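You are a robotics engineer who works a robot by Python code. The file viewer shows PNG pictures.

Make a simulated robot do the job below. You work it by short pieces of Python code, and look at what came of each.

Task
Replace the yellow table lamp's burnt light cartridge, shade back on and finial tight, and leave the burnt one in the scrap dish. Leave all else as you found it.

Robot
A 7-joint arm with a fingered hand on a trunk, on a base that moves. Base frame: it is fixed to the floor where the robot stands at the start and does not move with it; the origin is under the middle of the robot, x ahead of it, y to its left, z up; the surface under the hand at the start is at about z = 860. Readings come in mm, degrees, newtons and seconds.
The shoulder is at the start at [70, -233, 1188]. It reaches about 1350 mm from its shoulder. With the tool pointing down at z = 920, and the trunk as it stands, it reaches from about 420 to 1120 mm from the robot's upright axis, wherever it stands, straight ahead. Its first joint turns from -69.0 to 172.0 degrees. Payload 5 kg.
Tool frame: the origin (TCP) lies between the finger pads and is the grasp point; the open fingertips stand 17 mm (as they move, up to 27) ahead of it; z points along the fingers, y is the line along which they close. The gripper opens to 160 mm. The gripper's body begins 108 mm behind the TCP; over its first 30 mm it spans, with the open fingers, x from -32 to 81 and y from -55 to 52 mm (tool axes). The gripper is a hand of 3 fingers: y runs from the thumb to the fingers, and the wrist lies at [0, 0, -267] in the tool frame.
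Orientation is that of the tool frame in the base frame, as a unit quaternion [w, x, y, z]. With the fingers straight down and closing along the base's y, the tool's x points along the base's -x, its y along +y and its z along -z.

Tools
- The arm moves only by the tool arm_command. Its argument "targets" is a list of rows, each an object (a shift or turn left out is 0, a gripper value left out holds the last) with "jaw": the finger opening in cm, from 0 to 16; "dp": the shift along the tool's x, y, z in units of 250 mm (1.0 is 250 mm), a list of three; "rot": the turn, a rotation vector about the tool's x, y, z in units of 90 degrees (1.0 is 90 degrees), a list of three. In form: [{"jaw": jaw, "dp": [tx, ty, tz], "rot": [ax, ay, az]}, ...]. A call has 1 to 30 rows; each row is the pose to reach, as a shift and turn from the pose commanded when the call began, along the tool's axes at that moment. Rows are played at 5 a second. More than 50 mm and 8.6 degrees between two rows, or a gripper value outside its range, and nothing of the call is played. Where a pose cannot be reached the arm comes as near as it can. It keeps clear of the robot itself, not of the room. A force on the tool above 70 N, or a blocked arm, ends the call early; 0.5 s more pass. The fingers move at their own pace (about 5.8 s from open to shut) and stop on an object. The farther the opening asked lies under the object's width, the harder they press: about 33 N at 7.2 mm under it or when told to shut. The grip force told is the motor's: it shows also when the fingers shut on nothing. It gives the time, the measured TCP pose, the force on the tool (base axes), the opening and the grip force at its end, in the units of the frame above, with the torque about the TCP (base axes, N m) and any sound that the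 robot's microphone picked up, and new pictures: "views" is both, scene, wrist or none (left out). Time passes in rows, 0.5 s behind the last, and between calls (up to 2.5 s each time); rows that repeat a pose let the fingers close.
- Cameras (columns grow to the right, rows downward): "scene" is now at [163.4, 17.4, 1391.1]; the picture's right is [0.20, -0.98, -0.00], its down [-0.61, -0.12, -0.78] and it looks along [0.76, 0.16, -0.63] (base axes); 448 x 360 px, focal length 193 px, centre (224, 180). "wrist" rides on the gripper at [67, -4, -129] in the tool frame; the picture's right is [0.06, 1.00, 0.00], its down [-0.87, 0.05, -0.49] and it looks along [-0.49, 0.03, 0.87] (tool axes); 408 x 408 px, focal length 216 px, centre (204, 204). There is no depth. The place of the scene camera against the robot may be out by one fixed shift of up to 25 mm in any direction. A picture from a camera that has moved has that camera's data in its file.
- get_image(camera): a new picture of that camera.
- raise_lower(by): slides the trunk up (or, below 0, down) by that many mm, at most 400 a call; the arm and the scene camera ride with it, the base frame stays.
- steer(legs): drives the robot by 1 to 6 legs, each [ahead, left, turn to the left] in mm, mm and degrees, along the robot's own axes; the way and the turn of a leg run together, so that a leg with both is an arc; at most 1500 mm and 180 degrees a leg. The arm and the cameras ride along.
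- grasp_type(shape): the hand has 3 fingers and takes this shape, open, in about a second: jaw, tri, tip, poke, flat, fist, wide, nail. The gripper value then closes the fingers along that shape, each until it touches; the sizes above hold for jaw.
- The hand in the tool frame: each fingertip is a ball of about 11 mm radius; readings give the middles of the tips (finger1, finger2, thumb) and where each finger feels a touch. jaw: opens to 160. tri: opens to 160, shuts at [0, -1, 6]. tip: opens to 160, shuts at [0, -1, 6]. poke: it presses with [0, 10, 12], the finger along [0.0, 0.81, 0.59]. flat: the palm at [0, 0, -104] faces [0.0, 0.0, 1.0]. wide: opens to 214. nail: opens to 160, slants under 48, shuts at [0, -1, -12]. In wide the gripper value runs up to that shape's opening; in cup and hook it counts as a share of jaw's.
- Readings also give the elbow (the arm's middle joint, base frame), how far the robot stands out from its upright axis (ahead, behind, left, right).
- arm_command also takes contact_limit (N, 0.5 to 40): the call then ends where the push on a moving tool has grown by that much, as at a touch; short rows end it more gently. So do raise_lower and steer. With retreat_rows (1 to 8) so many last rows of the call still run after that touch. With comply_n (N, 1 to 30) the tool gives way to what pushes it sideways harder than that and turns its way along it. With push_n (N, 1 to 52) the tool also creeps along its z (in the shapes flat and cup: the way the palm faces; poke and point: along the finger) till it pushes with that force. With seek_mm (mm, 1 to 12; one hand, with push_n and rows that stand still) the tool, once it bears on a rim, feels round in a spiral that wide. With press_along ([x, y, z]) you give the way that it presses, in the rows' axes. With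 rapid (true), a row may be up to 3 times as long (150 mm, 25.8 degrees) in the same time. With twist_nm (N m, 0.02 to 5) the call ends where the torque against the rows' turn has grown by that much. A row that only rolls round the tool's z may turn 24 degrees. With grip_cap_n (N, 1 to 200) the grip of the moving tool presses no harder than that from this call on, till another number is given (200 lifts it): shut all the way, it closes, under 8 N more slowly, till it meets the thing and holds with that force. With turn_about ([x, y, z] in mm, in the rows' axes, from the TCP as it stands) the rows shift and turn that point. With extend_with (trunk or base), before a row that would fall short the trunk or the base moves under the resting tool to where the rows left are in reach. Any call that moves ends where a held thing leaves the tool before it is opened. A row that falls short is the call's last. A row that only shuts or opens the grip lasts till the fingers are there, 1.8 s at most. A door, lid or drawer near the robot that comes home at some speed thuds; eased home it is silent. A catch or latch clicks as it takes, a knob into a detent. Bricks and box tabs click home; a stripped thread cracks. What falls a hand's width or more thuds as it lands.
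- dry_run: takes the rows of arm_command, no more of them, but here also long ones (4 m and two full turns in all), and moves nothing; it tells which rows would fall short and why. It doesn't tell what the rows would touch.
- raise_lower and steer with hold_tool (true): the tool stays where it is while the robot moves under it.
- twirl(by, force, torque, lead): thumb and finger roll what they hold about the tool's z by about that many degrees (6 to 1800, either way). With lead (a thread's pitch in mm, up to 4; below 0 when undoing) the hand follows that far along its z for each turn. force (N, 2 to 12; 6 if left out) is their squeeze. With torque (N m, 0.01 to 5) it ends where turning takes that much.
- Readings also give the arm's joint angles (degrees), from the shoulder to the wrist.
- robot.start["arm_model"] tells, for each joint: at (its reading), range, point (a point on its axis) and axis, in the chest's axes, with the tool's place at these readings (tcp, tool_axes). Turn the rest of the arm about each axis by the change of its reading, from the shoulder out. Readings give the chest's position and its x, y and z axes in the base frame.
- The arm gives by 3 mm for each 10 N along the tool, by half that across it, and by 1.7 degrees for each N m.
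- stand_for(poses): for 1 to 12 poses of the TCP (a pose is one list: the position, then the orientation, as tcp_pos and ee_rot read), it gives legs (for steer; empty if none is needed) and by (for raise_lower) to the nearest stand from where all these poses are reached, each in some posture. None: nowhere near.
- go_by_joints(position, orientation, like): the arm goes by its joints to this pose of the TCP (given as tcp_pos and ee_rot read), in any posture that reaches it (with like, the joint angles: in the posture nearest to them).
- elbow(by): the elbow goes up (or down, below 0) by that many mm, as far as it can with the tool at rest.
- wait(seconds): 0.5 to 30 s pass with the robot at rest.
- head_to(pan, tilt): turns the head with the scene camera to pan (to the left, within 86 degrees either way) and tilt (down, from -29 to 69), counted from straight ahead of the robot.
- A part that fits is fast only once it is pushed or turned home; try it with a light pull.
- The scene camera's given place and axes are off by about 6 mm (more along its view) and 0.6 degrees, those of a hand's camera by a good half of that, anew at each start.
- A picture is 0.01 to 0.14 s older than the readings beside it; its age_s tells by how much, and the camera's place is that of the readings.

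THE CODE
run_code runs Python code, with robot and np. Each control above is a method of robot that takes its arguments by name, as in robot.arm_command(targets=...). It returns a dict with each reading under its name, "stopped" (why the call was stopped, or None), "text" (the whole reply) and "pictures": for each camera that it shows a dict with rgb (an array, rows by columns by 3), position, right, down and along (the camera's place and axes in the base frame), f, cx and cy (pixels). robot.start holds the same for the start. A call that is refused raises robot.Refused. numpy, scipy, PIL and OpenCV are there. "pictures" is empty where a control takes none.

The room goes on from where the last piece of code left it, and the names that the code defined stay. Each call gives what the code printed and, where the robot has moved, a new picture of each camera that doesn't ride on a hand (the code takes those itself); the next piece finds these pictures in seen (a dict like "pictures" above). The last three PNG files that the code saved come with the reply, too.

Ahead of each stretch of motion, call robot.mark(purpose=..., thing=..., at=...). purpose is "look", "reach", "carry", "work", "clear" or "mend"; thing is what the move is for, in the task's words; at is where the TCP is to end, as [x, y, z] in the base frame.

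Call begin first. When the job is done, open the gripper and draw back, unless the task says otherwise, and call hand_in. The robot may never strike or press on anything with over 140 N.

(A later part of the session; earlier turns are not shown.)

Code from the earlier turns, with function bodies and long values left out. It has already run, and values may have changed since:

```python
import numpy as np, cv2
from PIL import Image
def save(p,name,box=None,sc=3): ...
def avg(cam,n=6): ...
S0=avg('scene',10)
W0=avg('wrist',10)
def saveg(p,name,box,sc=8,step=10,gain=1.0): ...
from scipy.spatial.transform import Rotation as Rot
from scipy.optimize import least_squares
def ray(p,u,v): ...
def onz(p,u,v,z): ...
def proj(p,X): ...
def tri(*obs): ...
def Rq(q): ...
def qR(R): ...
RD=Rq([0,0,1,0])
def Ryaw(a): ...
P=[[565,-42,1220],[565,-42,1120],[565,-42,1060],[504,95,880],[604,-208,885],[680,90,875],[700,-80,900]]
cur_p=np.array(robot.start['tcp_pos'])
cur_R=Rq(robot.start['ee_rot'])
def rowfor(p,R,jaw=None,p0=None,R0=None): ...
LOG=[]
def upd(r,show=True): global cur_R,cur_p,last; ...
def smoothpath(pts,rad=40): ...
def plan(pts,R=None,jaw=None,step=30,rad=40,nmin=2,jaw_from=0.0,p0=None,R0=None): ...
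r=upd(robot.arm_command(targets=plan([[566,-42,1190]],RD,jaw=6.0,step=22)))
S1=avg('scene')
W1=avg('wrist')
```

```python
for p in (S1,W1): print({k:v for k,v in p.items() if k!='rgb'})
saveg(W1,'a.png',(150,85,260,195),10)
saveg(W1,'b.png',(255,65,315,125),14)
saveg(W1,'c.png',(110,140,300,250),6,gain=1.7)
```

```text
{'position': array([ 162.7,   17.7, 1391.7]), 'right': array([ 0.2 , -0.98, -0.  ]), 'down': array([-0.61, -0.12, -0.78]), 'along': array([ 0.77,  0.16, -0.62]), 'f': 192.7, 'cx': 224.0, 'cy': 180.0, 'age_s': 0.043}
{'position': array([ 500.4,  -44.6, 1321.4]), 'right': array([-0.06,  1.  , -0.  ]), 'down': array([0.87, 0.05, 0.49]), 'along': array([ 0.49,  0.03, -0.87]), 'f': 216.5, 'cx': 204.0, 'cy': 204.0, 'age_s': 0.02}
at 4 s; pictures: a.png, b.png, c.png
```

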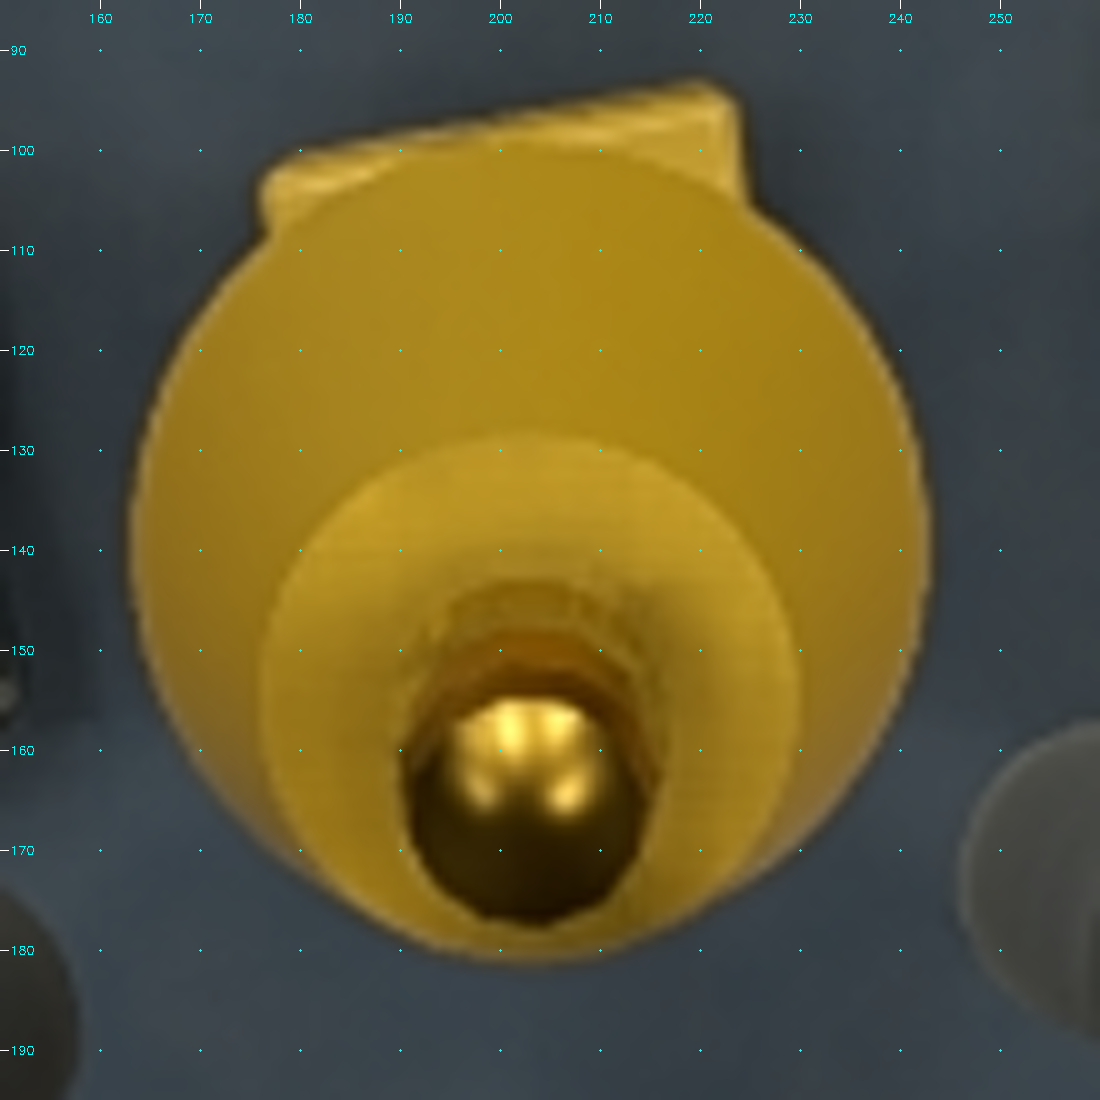

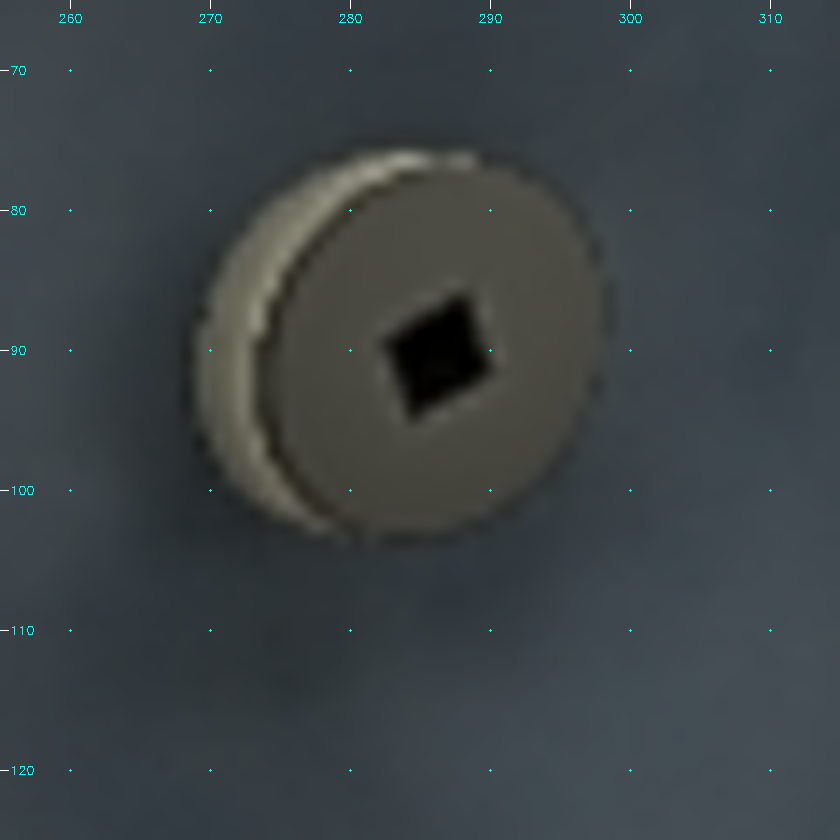

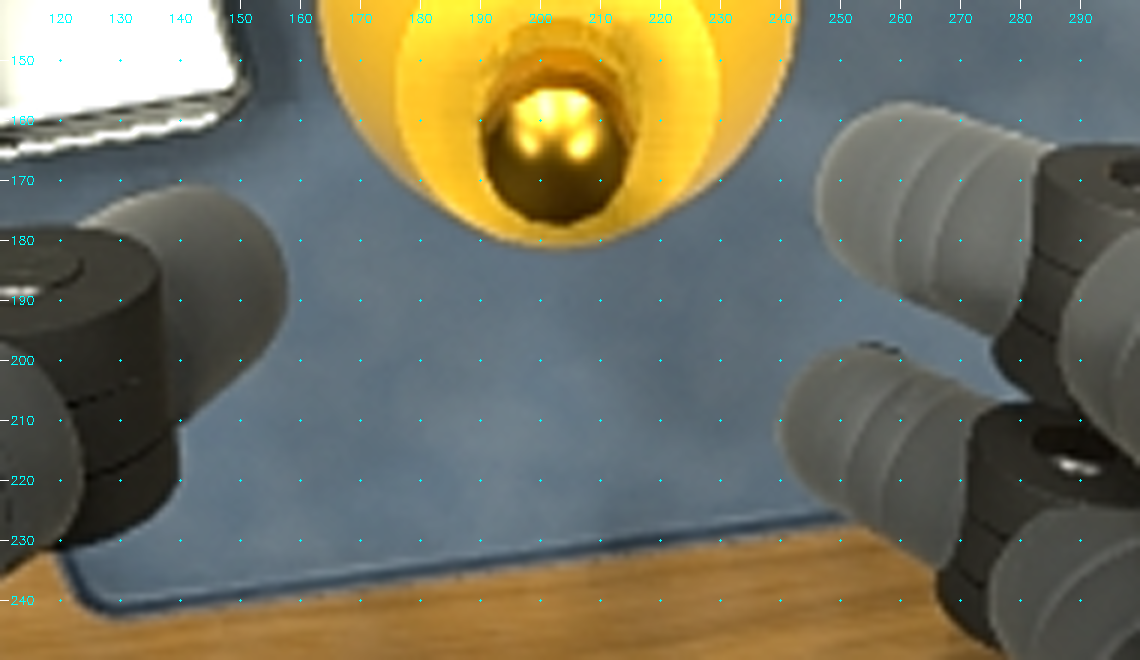

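```python
from scipy.ndimage import map_coordinates, gaussian_filter
def circ(c,r,th): return np.stack([c[0]+r*np.cos(th),c[1]+r*np.sin(th),np.full_like(th,c[2])],-1)
def refine(p,pts,nrm,w=2.0):
    im=np.asarray(p['rgb'],float); out=[]
    ts=np.arange(-w,w+0.01,0.1)
    for q,n in zip(pts,nrm):
        xy=q[None]+ts[:,None]*n[None]
        f=lambda o:np.stack([map_coordinates(im[...,c],[xy[:,1]+o*n[1]-0.5,xy[:,0]+o*n[0]-0.5],order=1,mode='nearest') for c in range(3)],-1)
        g=np.linalg.norm(f(0.6)-f(-0.6),axis=1)
        g=gaussian_filter(g,3,mode='nearest'); k=np.argmax(g)
        if 0<k<len(ts)-1 and g[k]>4: out.append(xy[k])
    return np.array(out)
def edge_from(p,pts,w=1.5,n=4):
    # refine hand-picked points along local normals
    pts=np.array(pts,float); t=np.gradient(pts,axis=0); nr=np.stack([t[:,1],-t[:,0]],-1); nr/=np.linalg.norm(nr,axis=1)[:,None]
    return refine(p,pts,nr,w)
E={}
E['top',0]=edge_from(W0,[(263,2.5),(257,10),(252,20),(250.3,33),(252,45),(256,53.5),(263,59.5),(272,62),(282,60),(290,54.5),(297,46),(302,37),(305,25),(304.5,12),(301,3)])
E['bot',0]=edge_from(W0,[(238,2),(232.5,11),(228,21),(225.5,34),(225.3,47),(227.5,60),(233,71),(245,80),(252,83),(260,84),(270,82),(280,76.5),(290,67),(297,56),(301.5,46)])
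E['top',1]=edge_from(W1,[(178,167),(176,155),(178,144),(183,136),(192,130),(203,128),(214,130.5),(223,137),(228,145),(230,155),(228,165),(212,179.7),(203,181.5),(194,180)])
E['bot',1]=edge_from(W1,[(174,166),(168,157.5),(164,148),(163,138),(164.5,128),(168,119),(174,111),(226,106.7),(232,112),(238,120),(241.5,129),(243,139),(242,149),(238,158),(231,167)])
E['bot','s']=edge_from(S0,[(257,190),(257.5,195),(261,199.5),(266,203),(278,206.6),(284,206.3),(290,204.4),(294,200.5),(295.1,196)])
W0['tcp']=np.array(robot.start['tcp_pos']);W0['R']=Rq(robot.start['ee_rot'])
W1['tcp']=cur_p.copy();W1['R']=cur_R
def adj(p,sh,rv,local):
    q=dict(p); M=np.stack([p['right'],p['down'],p['along']],1)
    U,_,Vt=np.linalg.svd(M);M=U@Vt
    q['position']=p['position']+(M@sh if local else sh)
    M2=M@Rot.from_rotvec(np.radians(rv)).as_matrix()
    q['right'],q['down'],q['along']=M2.T; return q
def circ_res(p,pts,c,r):
    X=np.array([onz(p,u,v,c[2]) for u,v in pts]); d=np.linalg.norm(X[:,:2]-c[:2],axis=1)-r
    return d*p['f']/np.linalg.norm(c-p['position'])
tips0=np.array(robot.start['fingertips']);tips1=np.array(last['fingertips'])
def unpack(x):
    return dict(ws=x[0:3],wr=x[3:6],ss=x[6:9],sr=x[9:12],ax=x[12:14],zt=x[14],rt=x[15],zb=x[16],rb=x[17],cart=x[18:21],zm=x[21],m=x[22:30].reshape(4,2),zbase=x[30],zf=x[31])
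def resid(x):
    d=unpack(x);w0=adj(W0,d['ws'],d['wr'],1);w1=adj(W1,d['ws'],d['wr'],1);s0=adj(S0,d['ss'],d['sr'],0);s1=adj(S1,d['ss'],d['sr'],0)
    R=[d['ws']/2.5,d['wr']/0.35,d['ss']/14,d['sr']/0.6]
    ct=np.r_[d['ax'],d['zt']];cb=np.r_[d['ax'],d['zb']]
    R+=[circ_res(w0,E['top',0],ct,d['rt'])/.6,circ_res(w1,E['top',1],ct,d['rt'])/.6,circ_res(w0,E['bot',0],cb,d['rb'])/.6,circ_res(w1,E['bot',1],cb,d['rb'])/.6,circ_res(s0,E['bot','s'],cb,d['rb'])/.6]
    R+=[(proj(w0,d['cart'])-(330.6,14.4))/.4,(proj(w1,d['cart'])-(286.3,90.4))/.4,(proj(s0,d['cart'])-(221.7,235.5))/.4]
    R+=[(proj(s0,np.r_[d['ax'],d['zbase']])-(268.7,225.6))/.5]
    R+=[(proj(s0,np.r_[d['ax'],d['zf']])-(281.2,169.6))/.7,(proj(w1,np.r_[d['ax'],d['zf']])-(202.8,165.7))/.7,(proj(w0,np.r_[d['ax'],d['zf']])-(286.7,23.3))/1]
    m=np.c_[d['m'],[d['zm']]*4]
    R+=[(proj(s0,m[0])-(312,180))/1,(proj(w0,m[0])-(154,192.3))/1,(proj(w1,m[0])-(124,241.5))/1]
    R+=[(proj(s0,m[1])-(365,270))/1,(proj(w1,m[1])-(50.5,66))/1,(proj(s0,m[2])-(185.5,275))/1,(proj(w1,m[2])-(347.5,7))/1,(proj(s0,m[3])-(196.7,182.2))/1,(proj(w0,m[3])-(353.5,163))/1]
    T0=W0['tcp']+W0['R'].apply(tips0);T1=W1['tcp']+W1['R'].apply(tips1)
    R+=[((proj(w1,T1)-[(261.5,172.5),(254,211),(141,187.5)])/1.5).ravel(),((proj(w0,T0)-[(336,177),(322,215),(68,183)])/2.5).ravel()]
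    R+=[((proj(s0,T0[[0,2]])-[(281,104.3),(358.5,106)])/1).ravel(),((proj(s1,T1[[0,2]])-[(267.8,151),(305.2,150.8)])/1).ravel()]
    return np.concatenate(R)
x0=np.r_[np.zeros(12),566,-42,1110,27,1040,50,504,95,898,860,897,-237,500,-300,400,200,774,267,899,1125]
sol=least_squares(resid,x0);B=unpack(sol.x);print(B);print(sol.fun)
print(unpack(np.sqrt(np.diag(np.linalg.inv(sol.jac.T@sol.jac)))))
```

```text
{'ws': array([ 1.81,  0.57, -1.72]), 'wr': array([-0.26, -0.02,  0.6 ]), 'ss': array([-2.89,  6.03, 19.62]), 'sr': array([-0.39,  0.16,  0.5 ]), 'ax': array([568.57, -39.57]), 'zt': np.float64(1101.9772304562389), 'rt': np.float64(28.220342052361215), 'zb': np.float64(1047.3576772039687), 'rb': np.float64(50.301200977834796), 'cart': array([507.27, 101.96, 899.79]), 'zm': np.float64(868.3250629375045), 'm': array([[ 885.52, -233.67],
       [ 491.36, -313.19],
       [ 385.7 ,  181.88],
       [ 778.57,  271.13]]), 'zbase': np.float64(904.8538092348222), 'zf': np.float64(1129.5988791774885)}
[ 0.72  0.23 -0.69 -0.74 -0.05  1.7  -0.21  0.43  1.4  -0.65  0.26  0.84
  0.15  0.1   0.32  0.37  0.19  0.28 -0.11  0.11 -0.08 -0.2  -0.32 -0.57
  0.16  0.01 -0.06  0.05 -0.31  0.15 -0.02 -0.15  0.03 -0.63 -0.1  -0.03
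  0.12  0.1   0.36 -0.27  0.41  0.08  0.03  0.11  0.22  0.27  0.09 -0.36
 -0.04  0.02  0.11 -0.14 -0.13  0.19  0.01 -0.15 -0.54 -0.37 -0.31 -0.09
 -0.51  0.26 -0.03  0.03  0.21  0.09  0.26  0.27  0.41 -0.38  0.29  0.25
 -0.04  0.2   0.14 -0.65 -0.16 -0.1   0.37  0.32  0.42 -0.09 -0.39  0.29
  0.01  0.36 -0.26 -0.06 -0.33 -1.17  0.09 -0.5  -0.34  0.55  0.86  0.03
 -0.24 -0.26  0.78  0.31  0.28  0.06  0.19  0.04 -0.32 -0.5  -0.22 -0.23
 -0.3   0.02 -0.17 -0.01  0.93  0.58  0.43  0.66 -1.15  0.77 -0.12 -1.36
  0.21 -1.54  0.59 -0.32  0.05  0.9  -0.11  0.55  0.21 -0.44  0.47 -0.77]
{'ws': array([0.72, 0.74, 1.1 ]), 'wr': array([0.22, 0.18, 0.09]), 'ss': array([2.95, 3.01, 3.38]), 'sr': array([0.38, 0.32, 0.22]), 'ax': array([0.89, 0.58]), 'zt': np.float64(1.3508139400731067), 'rt': np.float64(0.15952551621748012), 'zb': np.float64(1.4432005390002345), 'rb': np.float64(0.20712997081575105), 'cart': array([1.4 , 1.27, 3.02]), 'zm': np.float64(4.562488487124795), 'm': array([[4.7 , 2.84],
       [2.1 , 3.41],
       [1.82, 2.6 ],
       [3.54, 4.15]]), 'zbase': np.float64(3.5259755745117825), 'zf': np.float64(1.6255625889047454)}
at 4 s; pictures: none, as the robot has not moved
```

```python
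CW=lambda p:adj(p,B['ws'],B['wr'],1)
CS=lambda p:adj(p,B['ss'],B['sr'],0)
def overlay(p,name,box,sc,curves,gain=1.0,pts=()):
    im=np.clip(np.asarray(p['rgb'],float)*gain,0,255).astype(np.uint8)[box[1]:box[3],box[0]:box[2]]
    im=cv2.resize(im,None,fx=sc,fy=sc,interpolation=cv2.INTER_CUBIC).copy()
    cols=[(255,0,0),(0,255,0),(0,200,255),(255,0,255),(255,255,255),(0,0,255)]
    for i,C in enumerate(curves):
        for u,v in (proj(p,C)-box[:2])*sc: cv2.circle(im,(int(u),int(v)),1,cols[i%6],-1)
    for X in pts:
        u,v=(proj(p,X)-box[:2])*sc; cv2.drawMarker(im,(int(u),int(v)),(255,0,0),cv2.MARKER_CROSS,12)
    Image.fromarray(im).save(name)
TH=np.linspace(0,2*np.pi,60,endpoint=False)
AX=B['ax']
cs=[circ([*AX,z],r,TH) for z,r in[(1102,12.5),(1112,12.5),(1122,12.5),(1132,12),(1102,28.2)]]
overlay(CS(S1),'a.png',(260,155,300,195),24,cs,1.3,[[*AX,1138]])
overlay(CW(W1),'b.png',(170,120,240,190),14,cs,1.0,[[*AX,1138]])
overlay(CW(W0),'c.png',(245,0,315,70),14,cs,1.0,[[*AX,1138]])
```

```text
at 4 s; pictures: a.png, b.png, c.png
```

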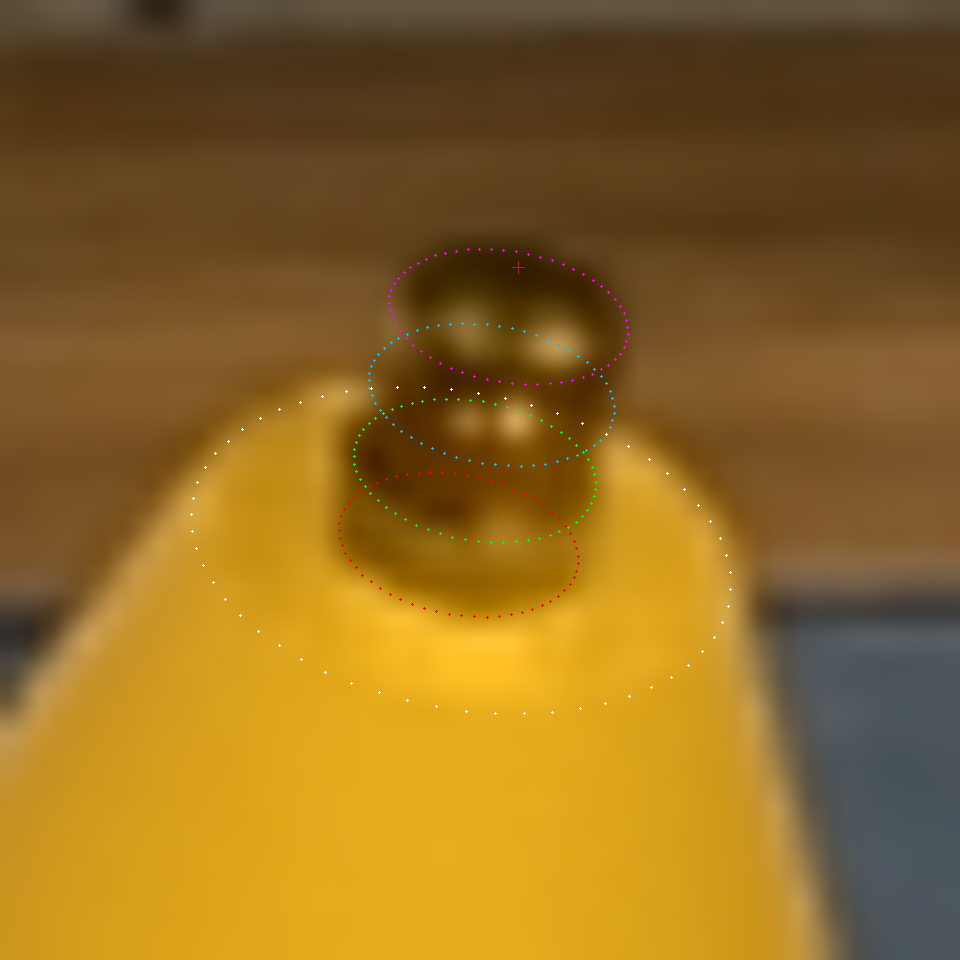

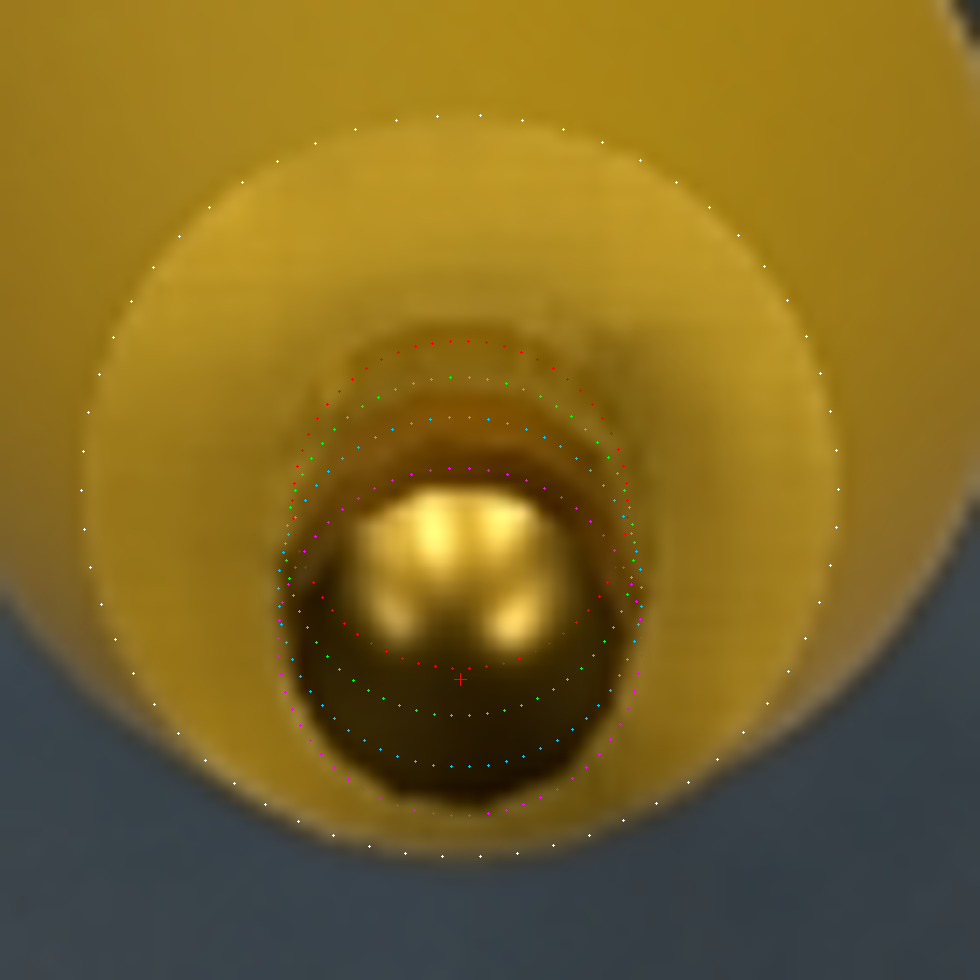

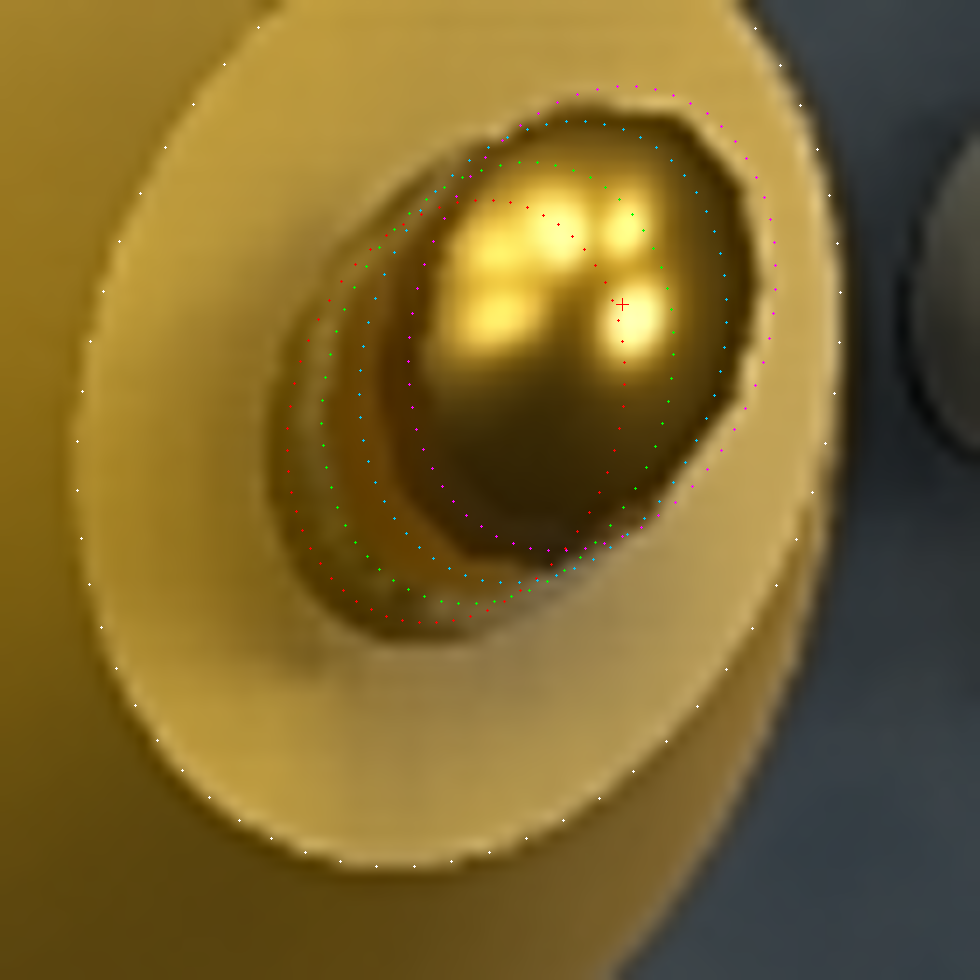

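```python
def brief(r):
    ks=['stopped','clock','tcp_pos','ee_rot','wrist_force','wrist_torque','finger_gap','grasp_force','fingertips','joint angles']
    skip=('elbow','trunk travel','robot x','stands out','chest','head pan','shape')
    print('\n'.join(l for l in r['text'].split('\n') if not l.startswith(skip)));print('--')
def go(pts,R=None,jaw=None,step=30,rad=40,nmin=2,jaw_from=0.0,hold=0,**kw):
    rows=plan(pts,R,jaw,step,rad,nmin,jaw_from); rows+=[rows[-1]]*hold
    r=upd(robot.arm_command(targets=rows,**kw),False); brief(r); return r
def look(n=5):
    s=avg('scene',n);w=avg('wrist',n)
    w['tcp']=cur_p.copy();w['R']=cur_R;w['tips']=np.array(last['fingertips'])
    w['tcpc']=w['position']-cur_R.apply([67,-4,-129])
    print('tcp by camera',w['tcpc'],'read',cur_p)
    return s,w
robot.mark(purpose='reach',thing='finial',at=[568,-41,1123])
r=go([[568,-41,1123]],RD,jaw=4.0,step=15,hold=1)
S2,W2=look()
cs=[circ([*AX,z],r,TH) for z,r in[(1102,14),(1118,14),(1047.4,50.3),(1102,28.2)]]
overlay(CW(W2),'a.png',(110,100,300,270),6,cs,1.2,cur_p+cur_R.apply(W2['tips']))
overlay(CS(S2),'b.png',(245,145,315,215),14,cs[:2],1.4,cur_p+cur_R.apply(W2['tips']))
```

```text
clock: 5.8
tcp_pos: [568.1, -40.8, 1121.5]
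ee_rot: [0.0, 0.001, 1.0, -0.002]
wrist_force: [-0.1, -0.3, 0.6]
wrist_torque: [0.02, -0.02, -0.03]
finger_gap: 40.7
grasp_force: 0.1
fingertips: [[14.8, 31.3, 5.8], [-14.5, 30.9, 5.7], [0.2, -32.6, 5.1]]
joint angles: [142.1, 24.7, -114.9, 123.3, -63.0, 38.3, 97.4]
joints allow a turn about the tool's z of: [70.0, -270.0]
--
tcp by camera [ 568.01  -41.15 1121.39] read [ 568.1  -40.8 1121.5]
at 6 s; pictures: scene, a.png, b.png
```

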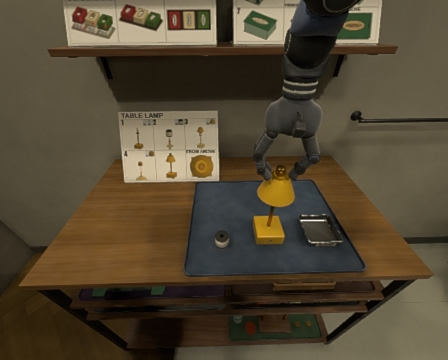

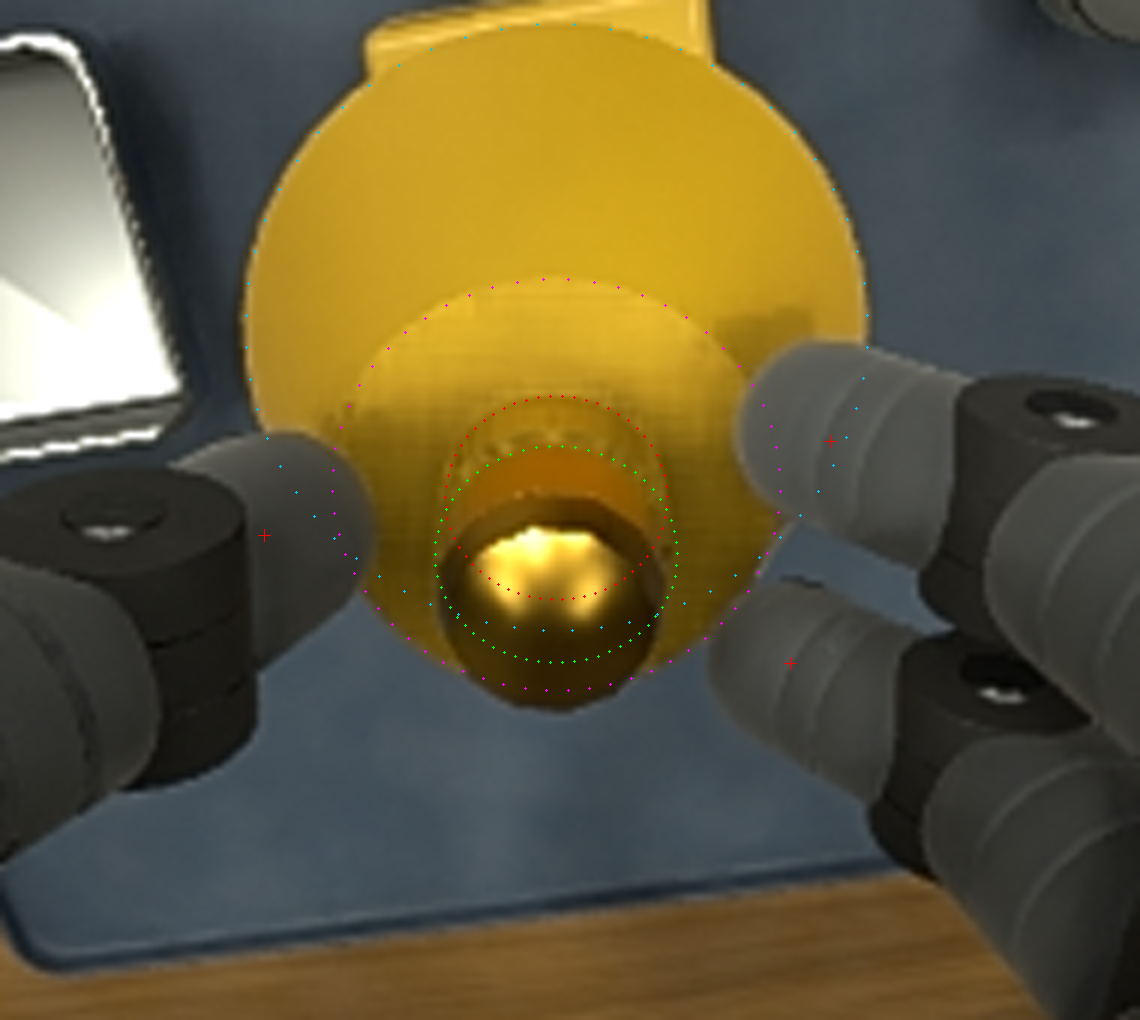

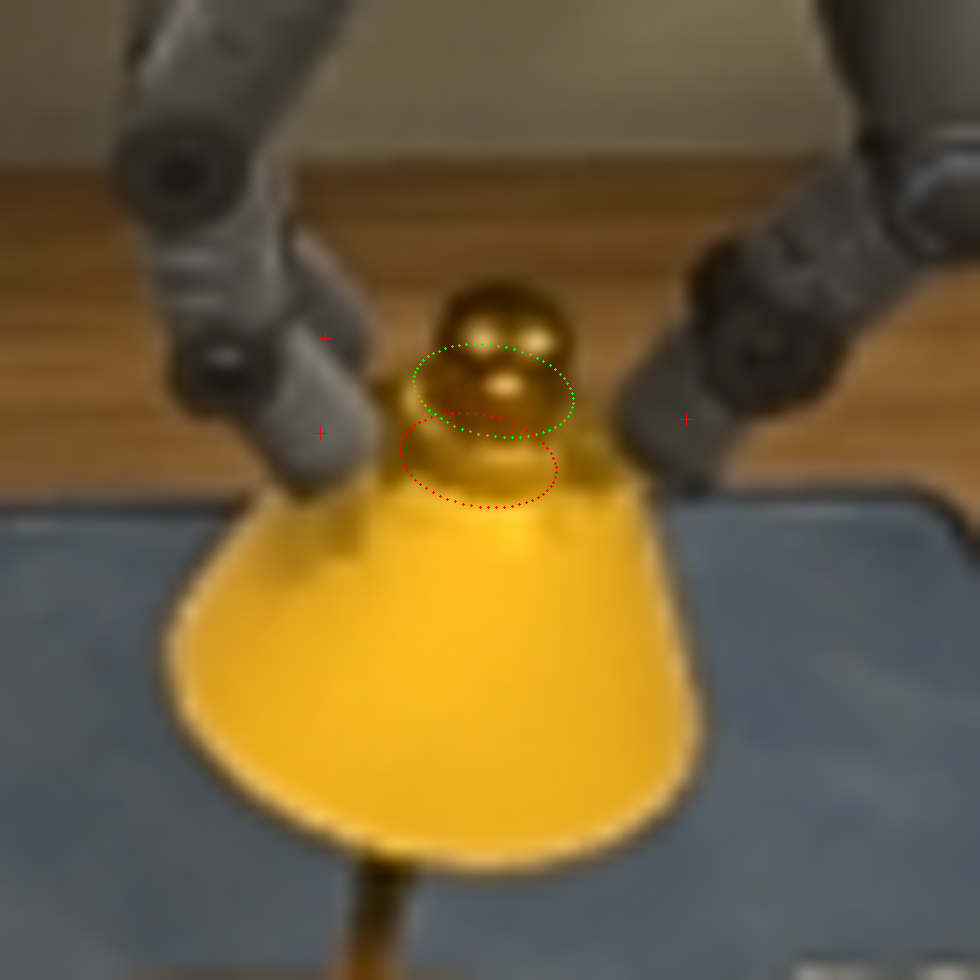

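```python
robot.mark(purpose='work',thing='finial',at=[568,-41,1123])
r=upd(robot.twirl(by=-240,lead=-1.5,force=6),False);brief(r)
S3,W3=look()
overlay(CW(W3),'a.png',(110,80,300,270),5,cs,1.2,cur_p+cur_R.apply(W3['tips']))
overlay(CS(S3),'b.png',(235,135,325,255),9,cs[:3],1.4,cur_p+cur_R.apply(W3['tips']))
```

```text
clock: 16.7
tcp_pos: [563.7, -40.4, 1125.2]
ee_rot: [0.001, 0.864, 0.503, 0.001]
wrist_force: [1.3, -0.8, 0.6]
mean force: [0.62, -1.62, 2.04]
wrist_torque: [0.01, 0.02, -0.02]
finger_gap: 39.2
grasp_force: 0.1
fingertips: [[14.8, 31.3, 5.8], [-14.9, 32.3, 5.5], [-0.4, -30.1, 5.9]]
touch: [[9.9, 22.9, 6.1], [-7.7, 25.4, 5.5], -]
joint angles: [149.2, 21.9, -123.4, 124.1, -53.0, 40.3, -141.0]
fingers rolled: -240.0
strokes: 2
--
tcp by camera [ 564.75  -41.53 1124.36] read [ 563.7  -40.4 1125.2]
at 17 s; pictures: scene, a.png, b.png
```

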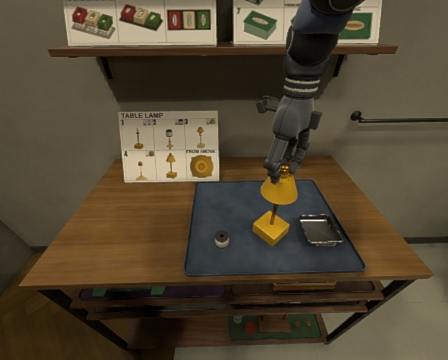

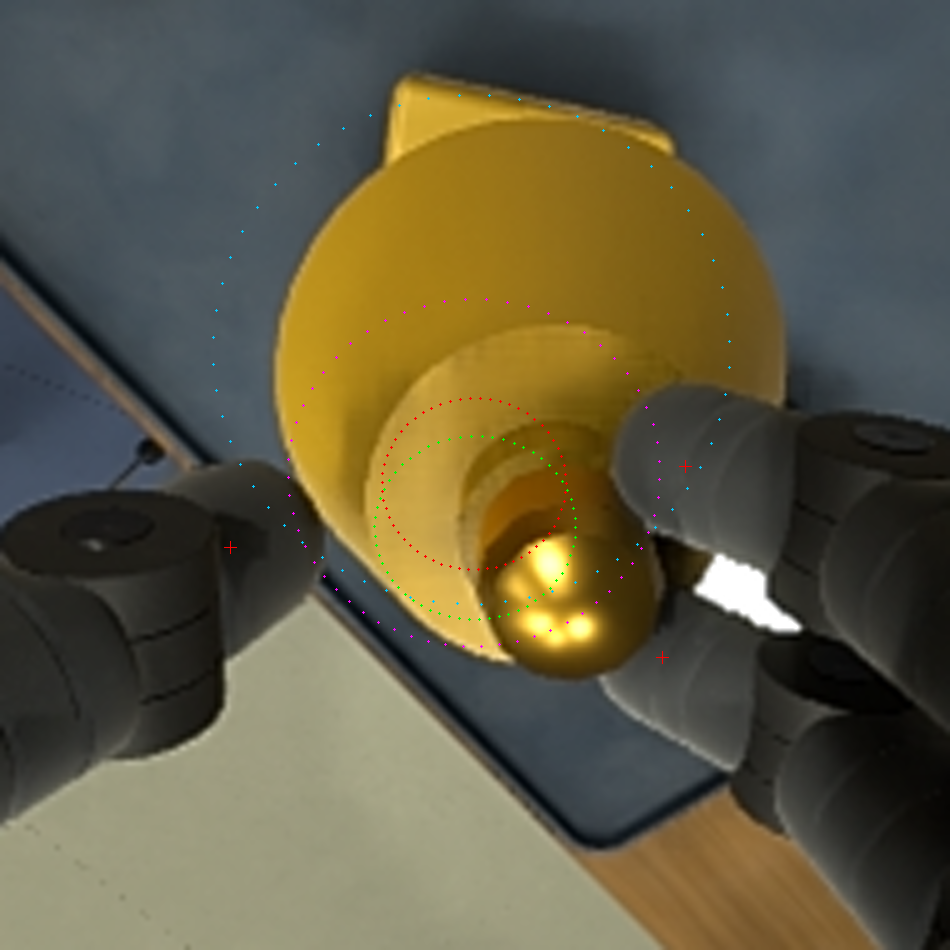

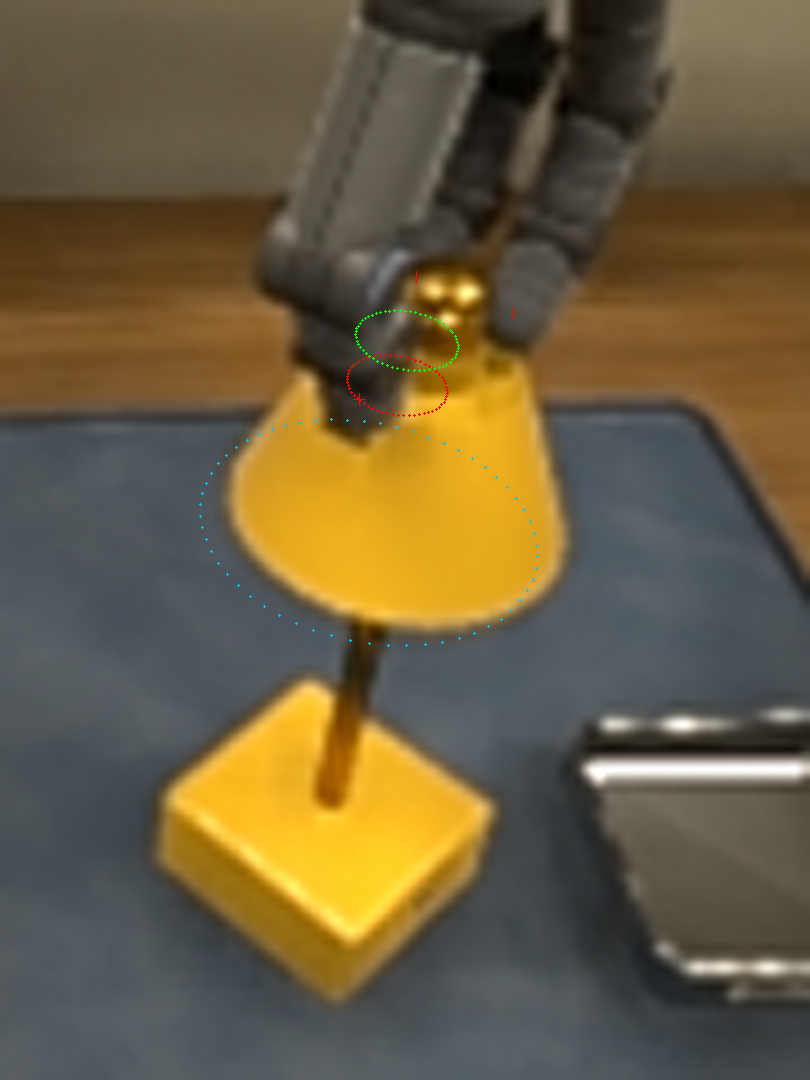

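```python
print(last['text'])
saveg(W3,'a.png',(150,80,290,230),7)
saveg(S3,'b.png',(240,155,310,255),11,gain=1.3)
saveg(W3,'c.png',(0,0,408,408),2.5,step=20)
```

```text
clock: 16.7
tcp_pos: [563.7, -40.4, 1125.2]
ee_rot: [0.001, 0.864, 0.503, 0.001]
wrist_force: [1.3, -0.8, 0.6]
mean force: [0.62, -1.62, 2.04]
wrist_torque: [0.01, 0.02, -0.02]
finger_gap: 39.2
grasp_force: 0.1
shape: tip
fingertips: [[14.8, 31.3, 5.8], [-14.9, 32.3, 5.5], [-0.4, -30.1, 5.9]]
touch: [[9.9, 22.9, 6.1], [-7.7, 25.4, 5.5], -]
joint angles: [149.2, 21.9, -123.4, 124.1, -53.0, 40.3, -141.0]
elbow: [361.3, -414.0, 1636.1]
trunk travel left (down, up): [-579.0, 361.0]
robot x, y, heading: [-0.9, -2.7, -0.1]
stands out: [646.0, 280.0, 280.0, 509.0]
chest position: [4.1, -3.2, 1188.7]
chest axes: [[1.0, 0.0001, -0.0034], [-0.0001, 1.0, 0.0028], [0.0035, -0.0028, 1.0]]
head pan, tilt: [11.3, 38.5]
fingers rolled: -240.0
strokes: 2
at 17 s; pictures: a.png, b.png, c.png
```

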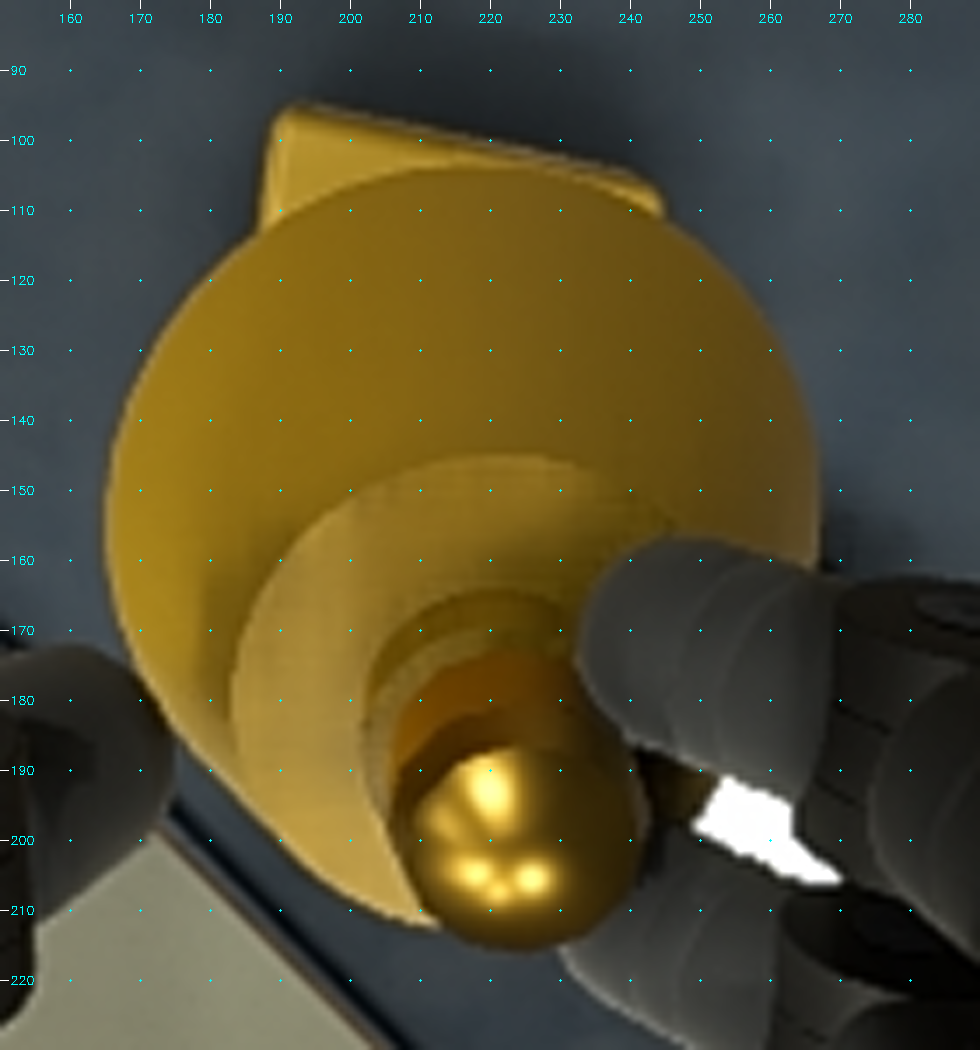

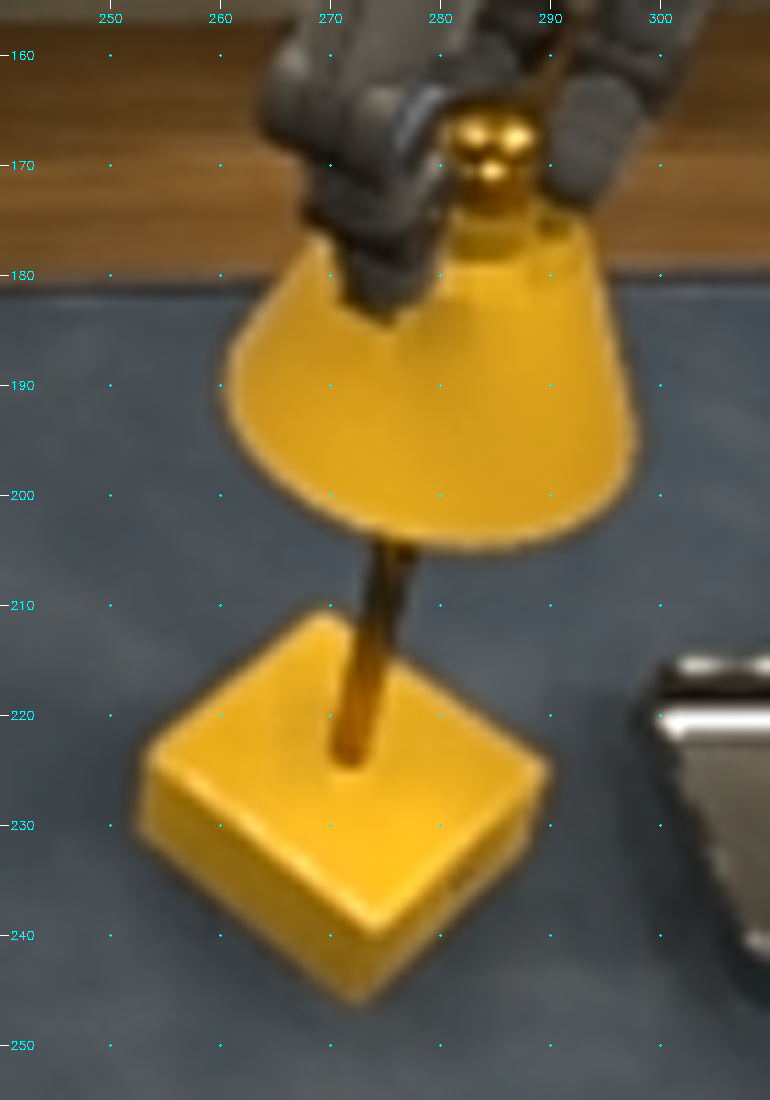

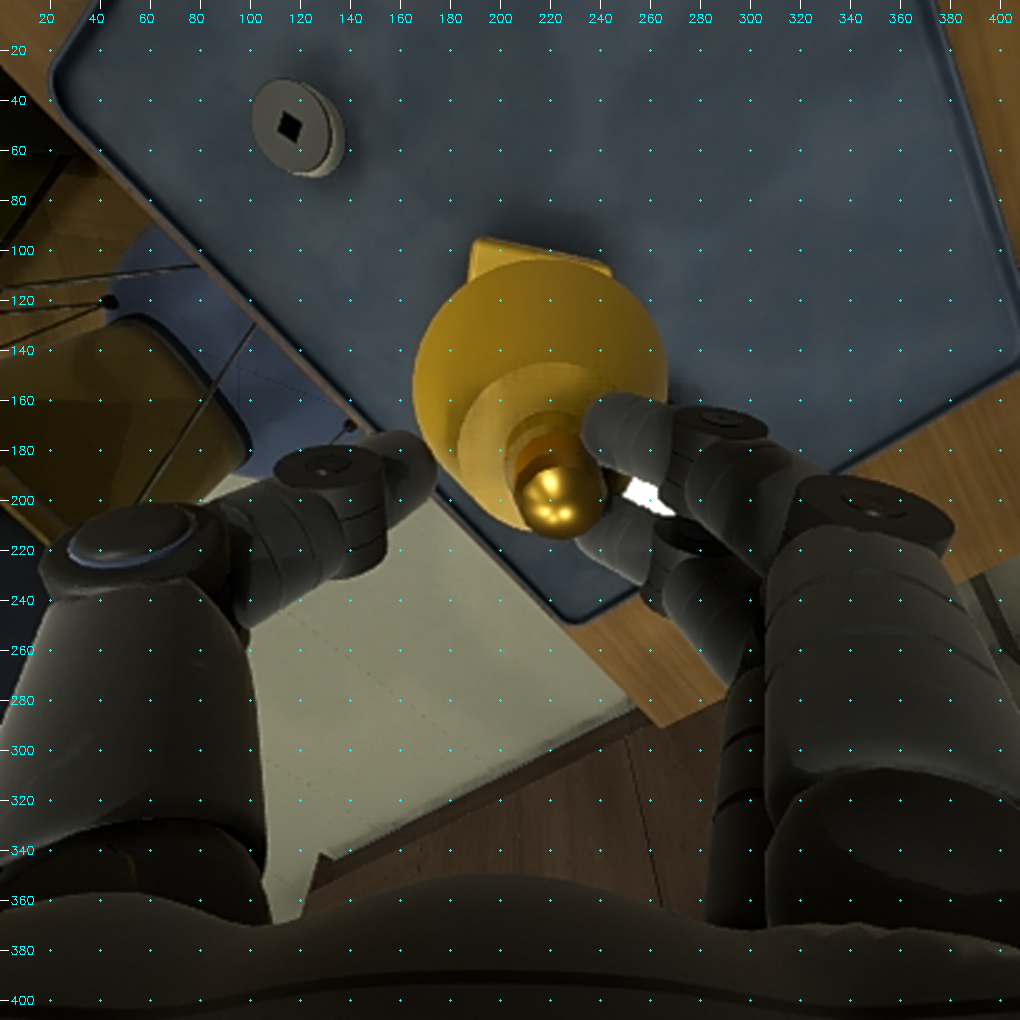

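```python
def circ3(c,r,th,tilt=(0,0)):
    n=np.array([tilt[0],tilt[1],1.0]);n/=np.linalg.norm(n)
    a=np.cross([0,1,0],n);a/=np.linalg.norm(a);b=np.cross(n,a)
    return np.asarray(c,float)+r*(np.cos(th)[:,None]*a+np.sin(th)[:,None]*b)
def autoedge(p,c,r,w=2.5,th=None,mask=None,tilt=(0,0)):
    th=np.linspace(0,2*np.pi,72,endpoint=False) if th is None else th
    q=proj(p,circ3(c,r,th,tilt));t=proj(p,circ3(c,r,th+0.01,tilt))-q
    n=np.stack([t[:,1],-t[:,0]],-1);n/=np.linalg.norm(n,axis=1)[:,None]
    ok=(q[:,0]>3)&(q[:,1]>3)&(q[:,0]<p['rgb'].shape[1]-3)&(q[:,1]<p['rgb'].shape[0]-3)
    if mask is not None: ok&=mask(q)
    return refine(p,q[ok],n[ok],w)
def fitc(p,c,r,free=(0,1),mask=None,it=3,w=3,th=None):
    x=np.r_[c,r].astype(float);free=list(free)
    for i in range(it):
        e=autoedge(p,x[:3],x[3],w if i==0 else 1.8,th,mask)
        def f(y):
            z=x.copy();z[free]=y;return circ_res(p,e,z[:3],z[3])
        s=least_squares(f,x[free],loss='cauchy',f_scale=0.3);x[free]=s.x
    return x,len(e),float(np.median(np.abs(s.fun))),e
w2=CW(W2);w3=CW(W3);s3=CS(S3)
print('W2 bot',fitc(w2,[*AX,1047.4],50.3,(0,1,2),lambda q:(q[:,1]<156)|((q[:,0]<200)&(q[:,1]<170)))[:3])
print('W3 bot',fitc(w3,[578,-51,1047.4],50.3,(0,1,2),lambda q:(q[:,1]<158)|((q[:,0]<200)&(q[:,1]<173)),w=4)[:3])
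print('W3 top',fitc(w3,[578,-51,1102],28.2,(0,1,2),lambda q:(q[:,1]<150)|((q[:,0]<208)),w=4)[:3])
print('S3 bot',fitc(s3,[578,-51,1047.4],50.3,(0,1),lambda q:(q[:,1]>191))[:3])
print('S2 bot',fitc(CS(S2),[568,-40,1047.4],50.3,(0,1),lambda q:(q[:,1]>193))[:3])
c=np.array([onz(s3,u,v,904.9) for u,v in[(269.2,210.2),(290.2,224.7),(274.1,239.5),(253,223.7)]]);print(c,c.mean(0),np.degrees(np.arctan2(*(np.roll(c,-1,0)-c)[:,[1,0]].T)))
c=np.array([onz(CS(S0),u,v,904.9) for u,v in[(253.5,215.7),(278.6,215.7),(284.7,236.5),(257.3,237.2)]]);print(c,c.mean(0),np.degrees(np.arctan2(*(np.roll(c,-1,0)-c)[:,[1,0]].T)))
print('stem foot',onz(s3,271.7,223.5,904.9))
print('cart in W3',proj(w3,B['cart']),'in W2',proj(w2,B['cart']))
def darkc(p,u,v,rad=8,thr=None):
    im=p['rgb'].mean(2);y,x=np.mgrid[int(v)-rad:int(v)+rad+1,int(u)-rad:int(u)+rad+1];sub=im[y,x]
    thr=np.median(sub)*0.7 if thr is None else thr
    w=np.clip(thr-sub,0,None)*((x+.5-u)**2+(y+.5-v)**2<rad*rad);return np.array([(w*(x+.5)).sum(),(w*(y+.5)).sum()])/w.sum()
o=[(CW(p),*darkc(p,*proj(CW(p),B['cart']))) for p in (W0,W1,W2,W3)];print([a[1:] for a in o]);print(tri(*o))
T=cur_p+cur_R.apply(W3['tips']);print('tips',T)
```

```text
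W2 bot (array([ 568.11,  -39.86, 1048.16,   50.3 ]), 37, 0.09108070550941504)
W3 bot (array([ 577.25,  -48.01, 1046.82,   50.3 ]), 35, 0.09534018502368029)
W3 top (array([ 577.41,  -47.87, 1102.52,   28.2 ]), 34, 0.09480670301079587)
S3 bot (array([ 577.03,  -48.12, 1047.4 ,   50.3 ]), 37, 0.09324174898207727)
S2 bot (array([ 568.1 ,  -39.55, 1047.4 ,   50.3 ]), 37, 0.0998545912178268)
[[ 636.36  -40.72  904.9 ]
 [ 585.34 -107.97  904.9 ]
 [ 519.75  -56.41  904.9 ]
 [ 567.46   10.44  904.9 ]] [577.23 -48.67 904.9 ] [-127.19  141.83   54.48  -36.59]
[[600.91  10.98 904.9 ]
 [616.27 -72.3  904.9 ]
 [535.92 -88.34 904.9 ]
 [518.18  -6.48 904.9 ]] [567.82 -39.04 904.9 ] [ -79.55 -168.71  102.23   11.91]
stem foot [579.36 -49.29 904.9 ]
cart in W3 [115.75  50.63] in W2 [302.69  91.62]
[(np.float64(330.66303560952014), np.float64(14.34239896797922)), (np.float64(286.3296675265325), np.float64(90.4139176109622)), (np.float64(303.1081667177583), np.float64(91.30266414614485)), (np.float64(116.00043257940924), np.float64(50.891690355539076))]
(array([507.08, 102.15, 899.39]), [0.2, 0.2, 0.5, 0.5])
tips [[ 598.24  -42.99 1119.5 ]
 [ 584.45  -69.31 1119.78]
 [ 537.34  -25.89 1119.22]]
at 17 s; pictures: none, as the robot has not moved
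```

```python
def cmdpose():
    # commanded pose from dry runs with dithered rows
    T=np.array(last['fingertips']);acc=[]
    for d in (0,0.25,0.5,0.75):
        dd=np.array([d,d,d])
        r=robot.dry_run(targets=[{'dp':(cur_R.inv().apply(dd)/250).tolist()}])
        F=np.array(r['fingertips at the last pose, as now bent (base frame)'])
        acc.append((F-cur_R.apply(T)).mean(0)-dd)
    return np.mean(acc,0)
print(cmdpose())
S3b,W3b=look()
print(robot.get_image(camera='wrist').keys())
print(Rot.from_matrix(np.stack([W3b['right'],W3b['down'],W3b['along']],1)).as_quat(),Rot.from_matrix(np.stack([W3['right'],W3['down'],W3['along']],1)).as_quat())
AX=np.array([577.3,-48.0])
cs=[circ([*AX,z],r,TH) for z,r in[(1102,14),(1110,14),(1118,12),(1128,12)]]
overlay(CW(W3b),'a.png',(190,155,255,220),15,cs,1.3)
overlay(CS(S3b),'b.png',(270,158,300,188),30,cs,1.3)
print([ (r.get('clock'),r['tcp_pos']) for r in LOG])
```

```text
[ 564.15  -41.96 1124.58]
tcp by camera [ 564.75  -41.53 1124.36] read [ 563.7  -40.4 1125.2]
dict_keys(['stopped', 'text', 'taken', 'pictures'])
[ 0.94 -0.22 -0.06  0.25] [ 0.94 -0.22 -0.06  0.25]
[(0.9, [683.7, -111.7, 1258.3]), (4.0, [566.4, -40.8, 1193.7]), (5.8, [568.1, -40.8, 1121.5]), (16.7, [563.7, -40.4, 1125.2])]
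at 17 s; pictures: scene, a.png, b.png
```

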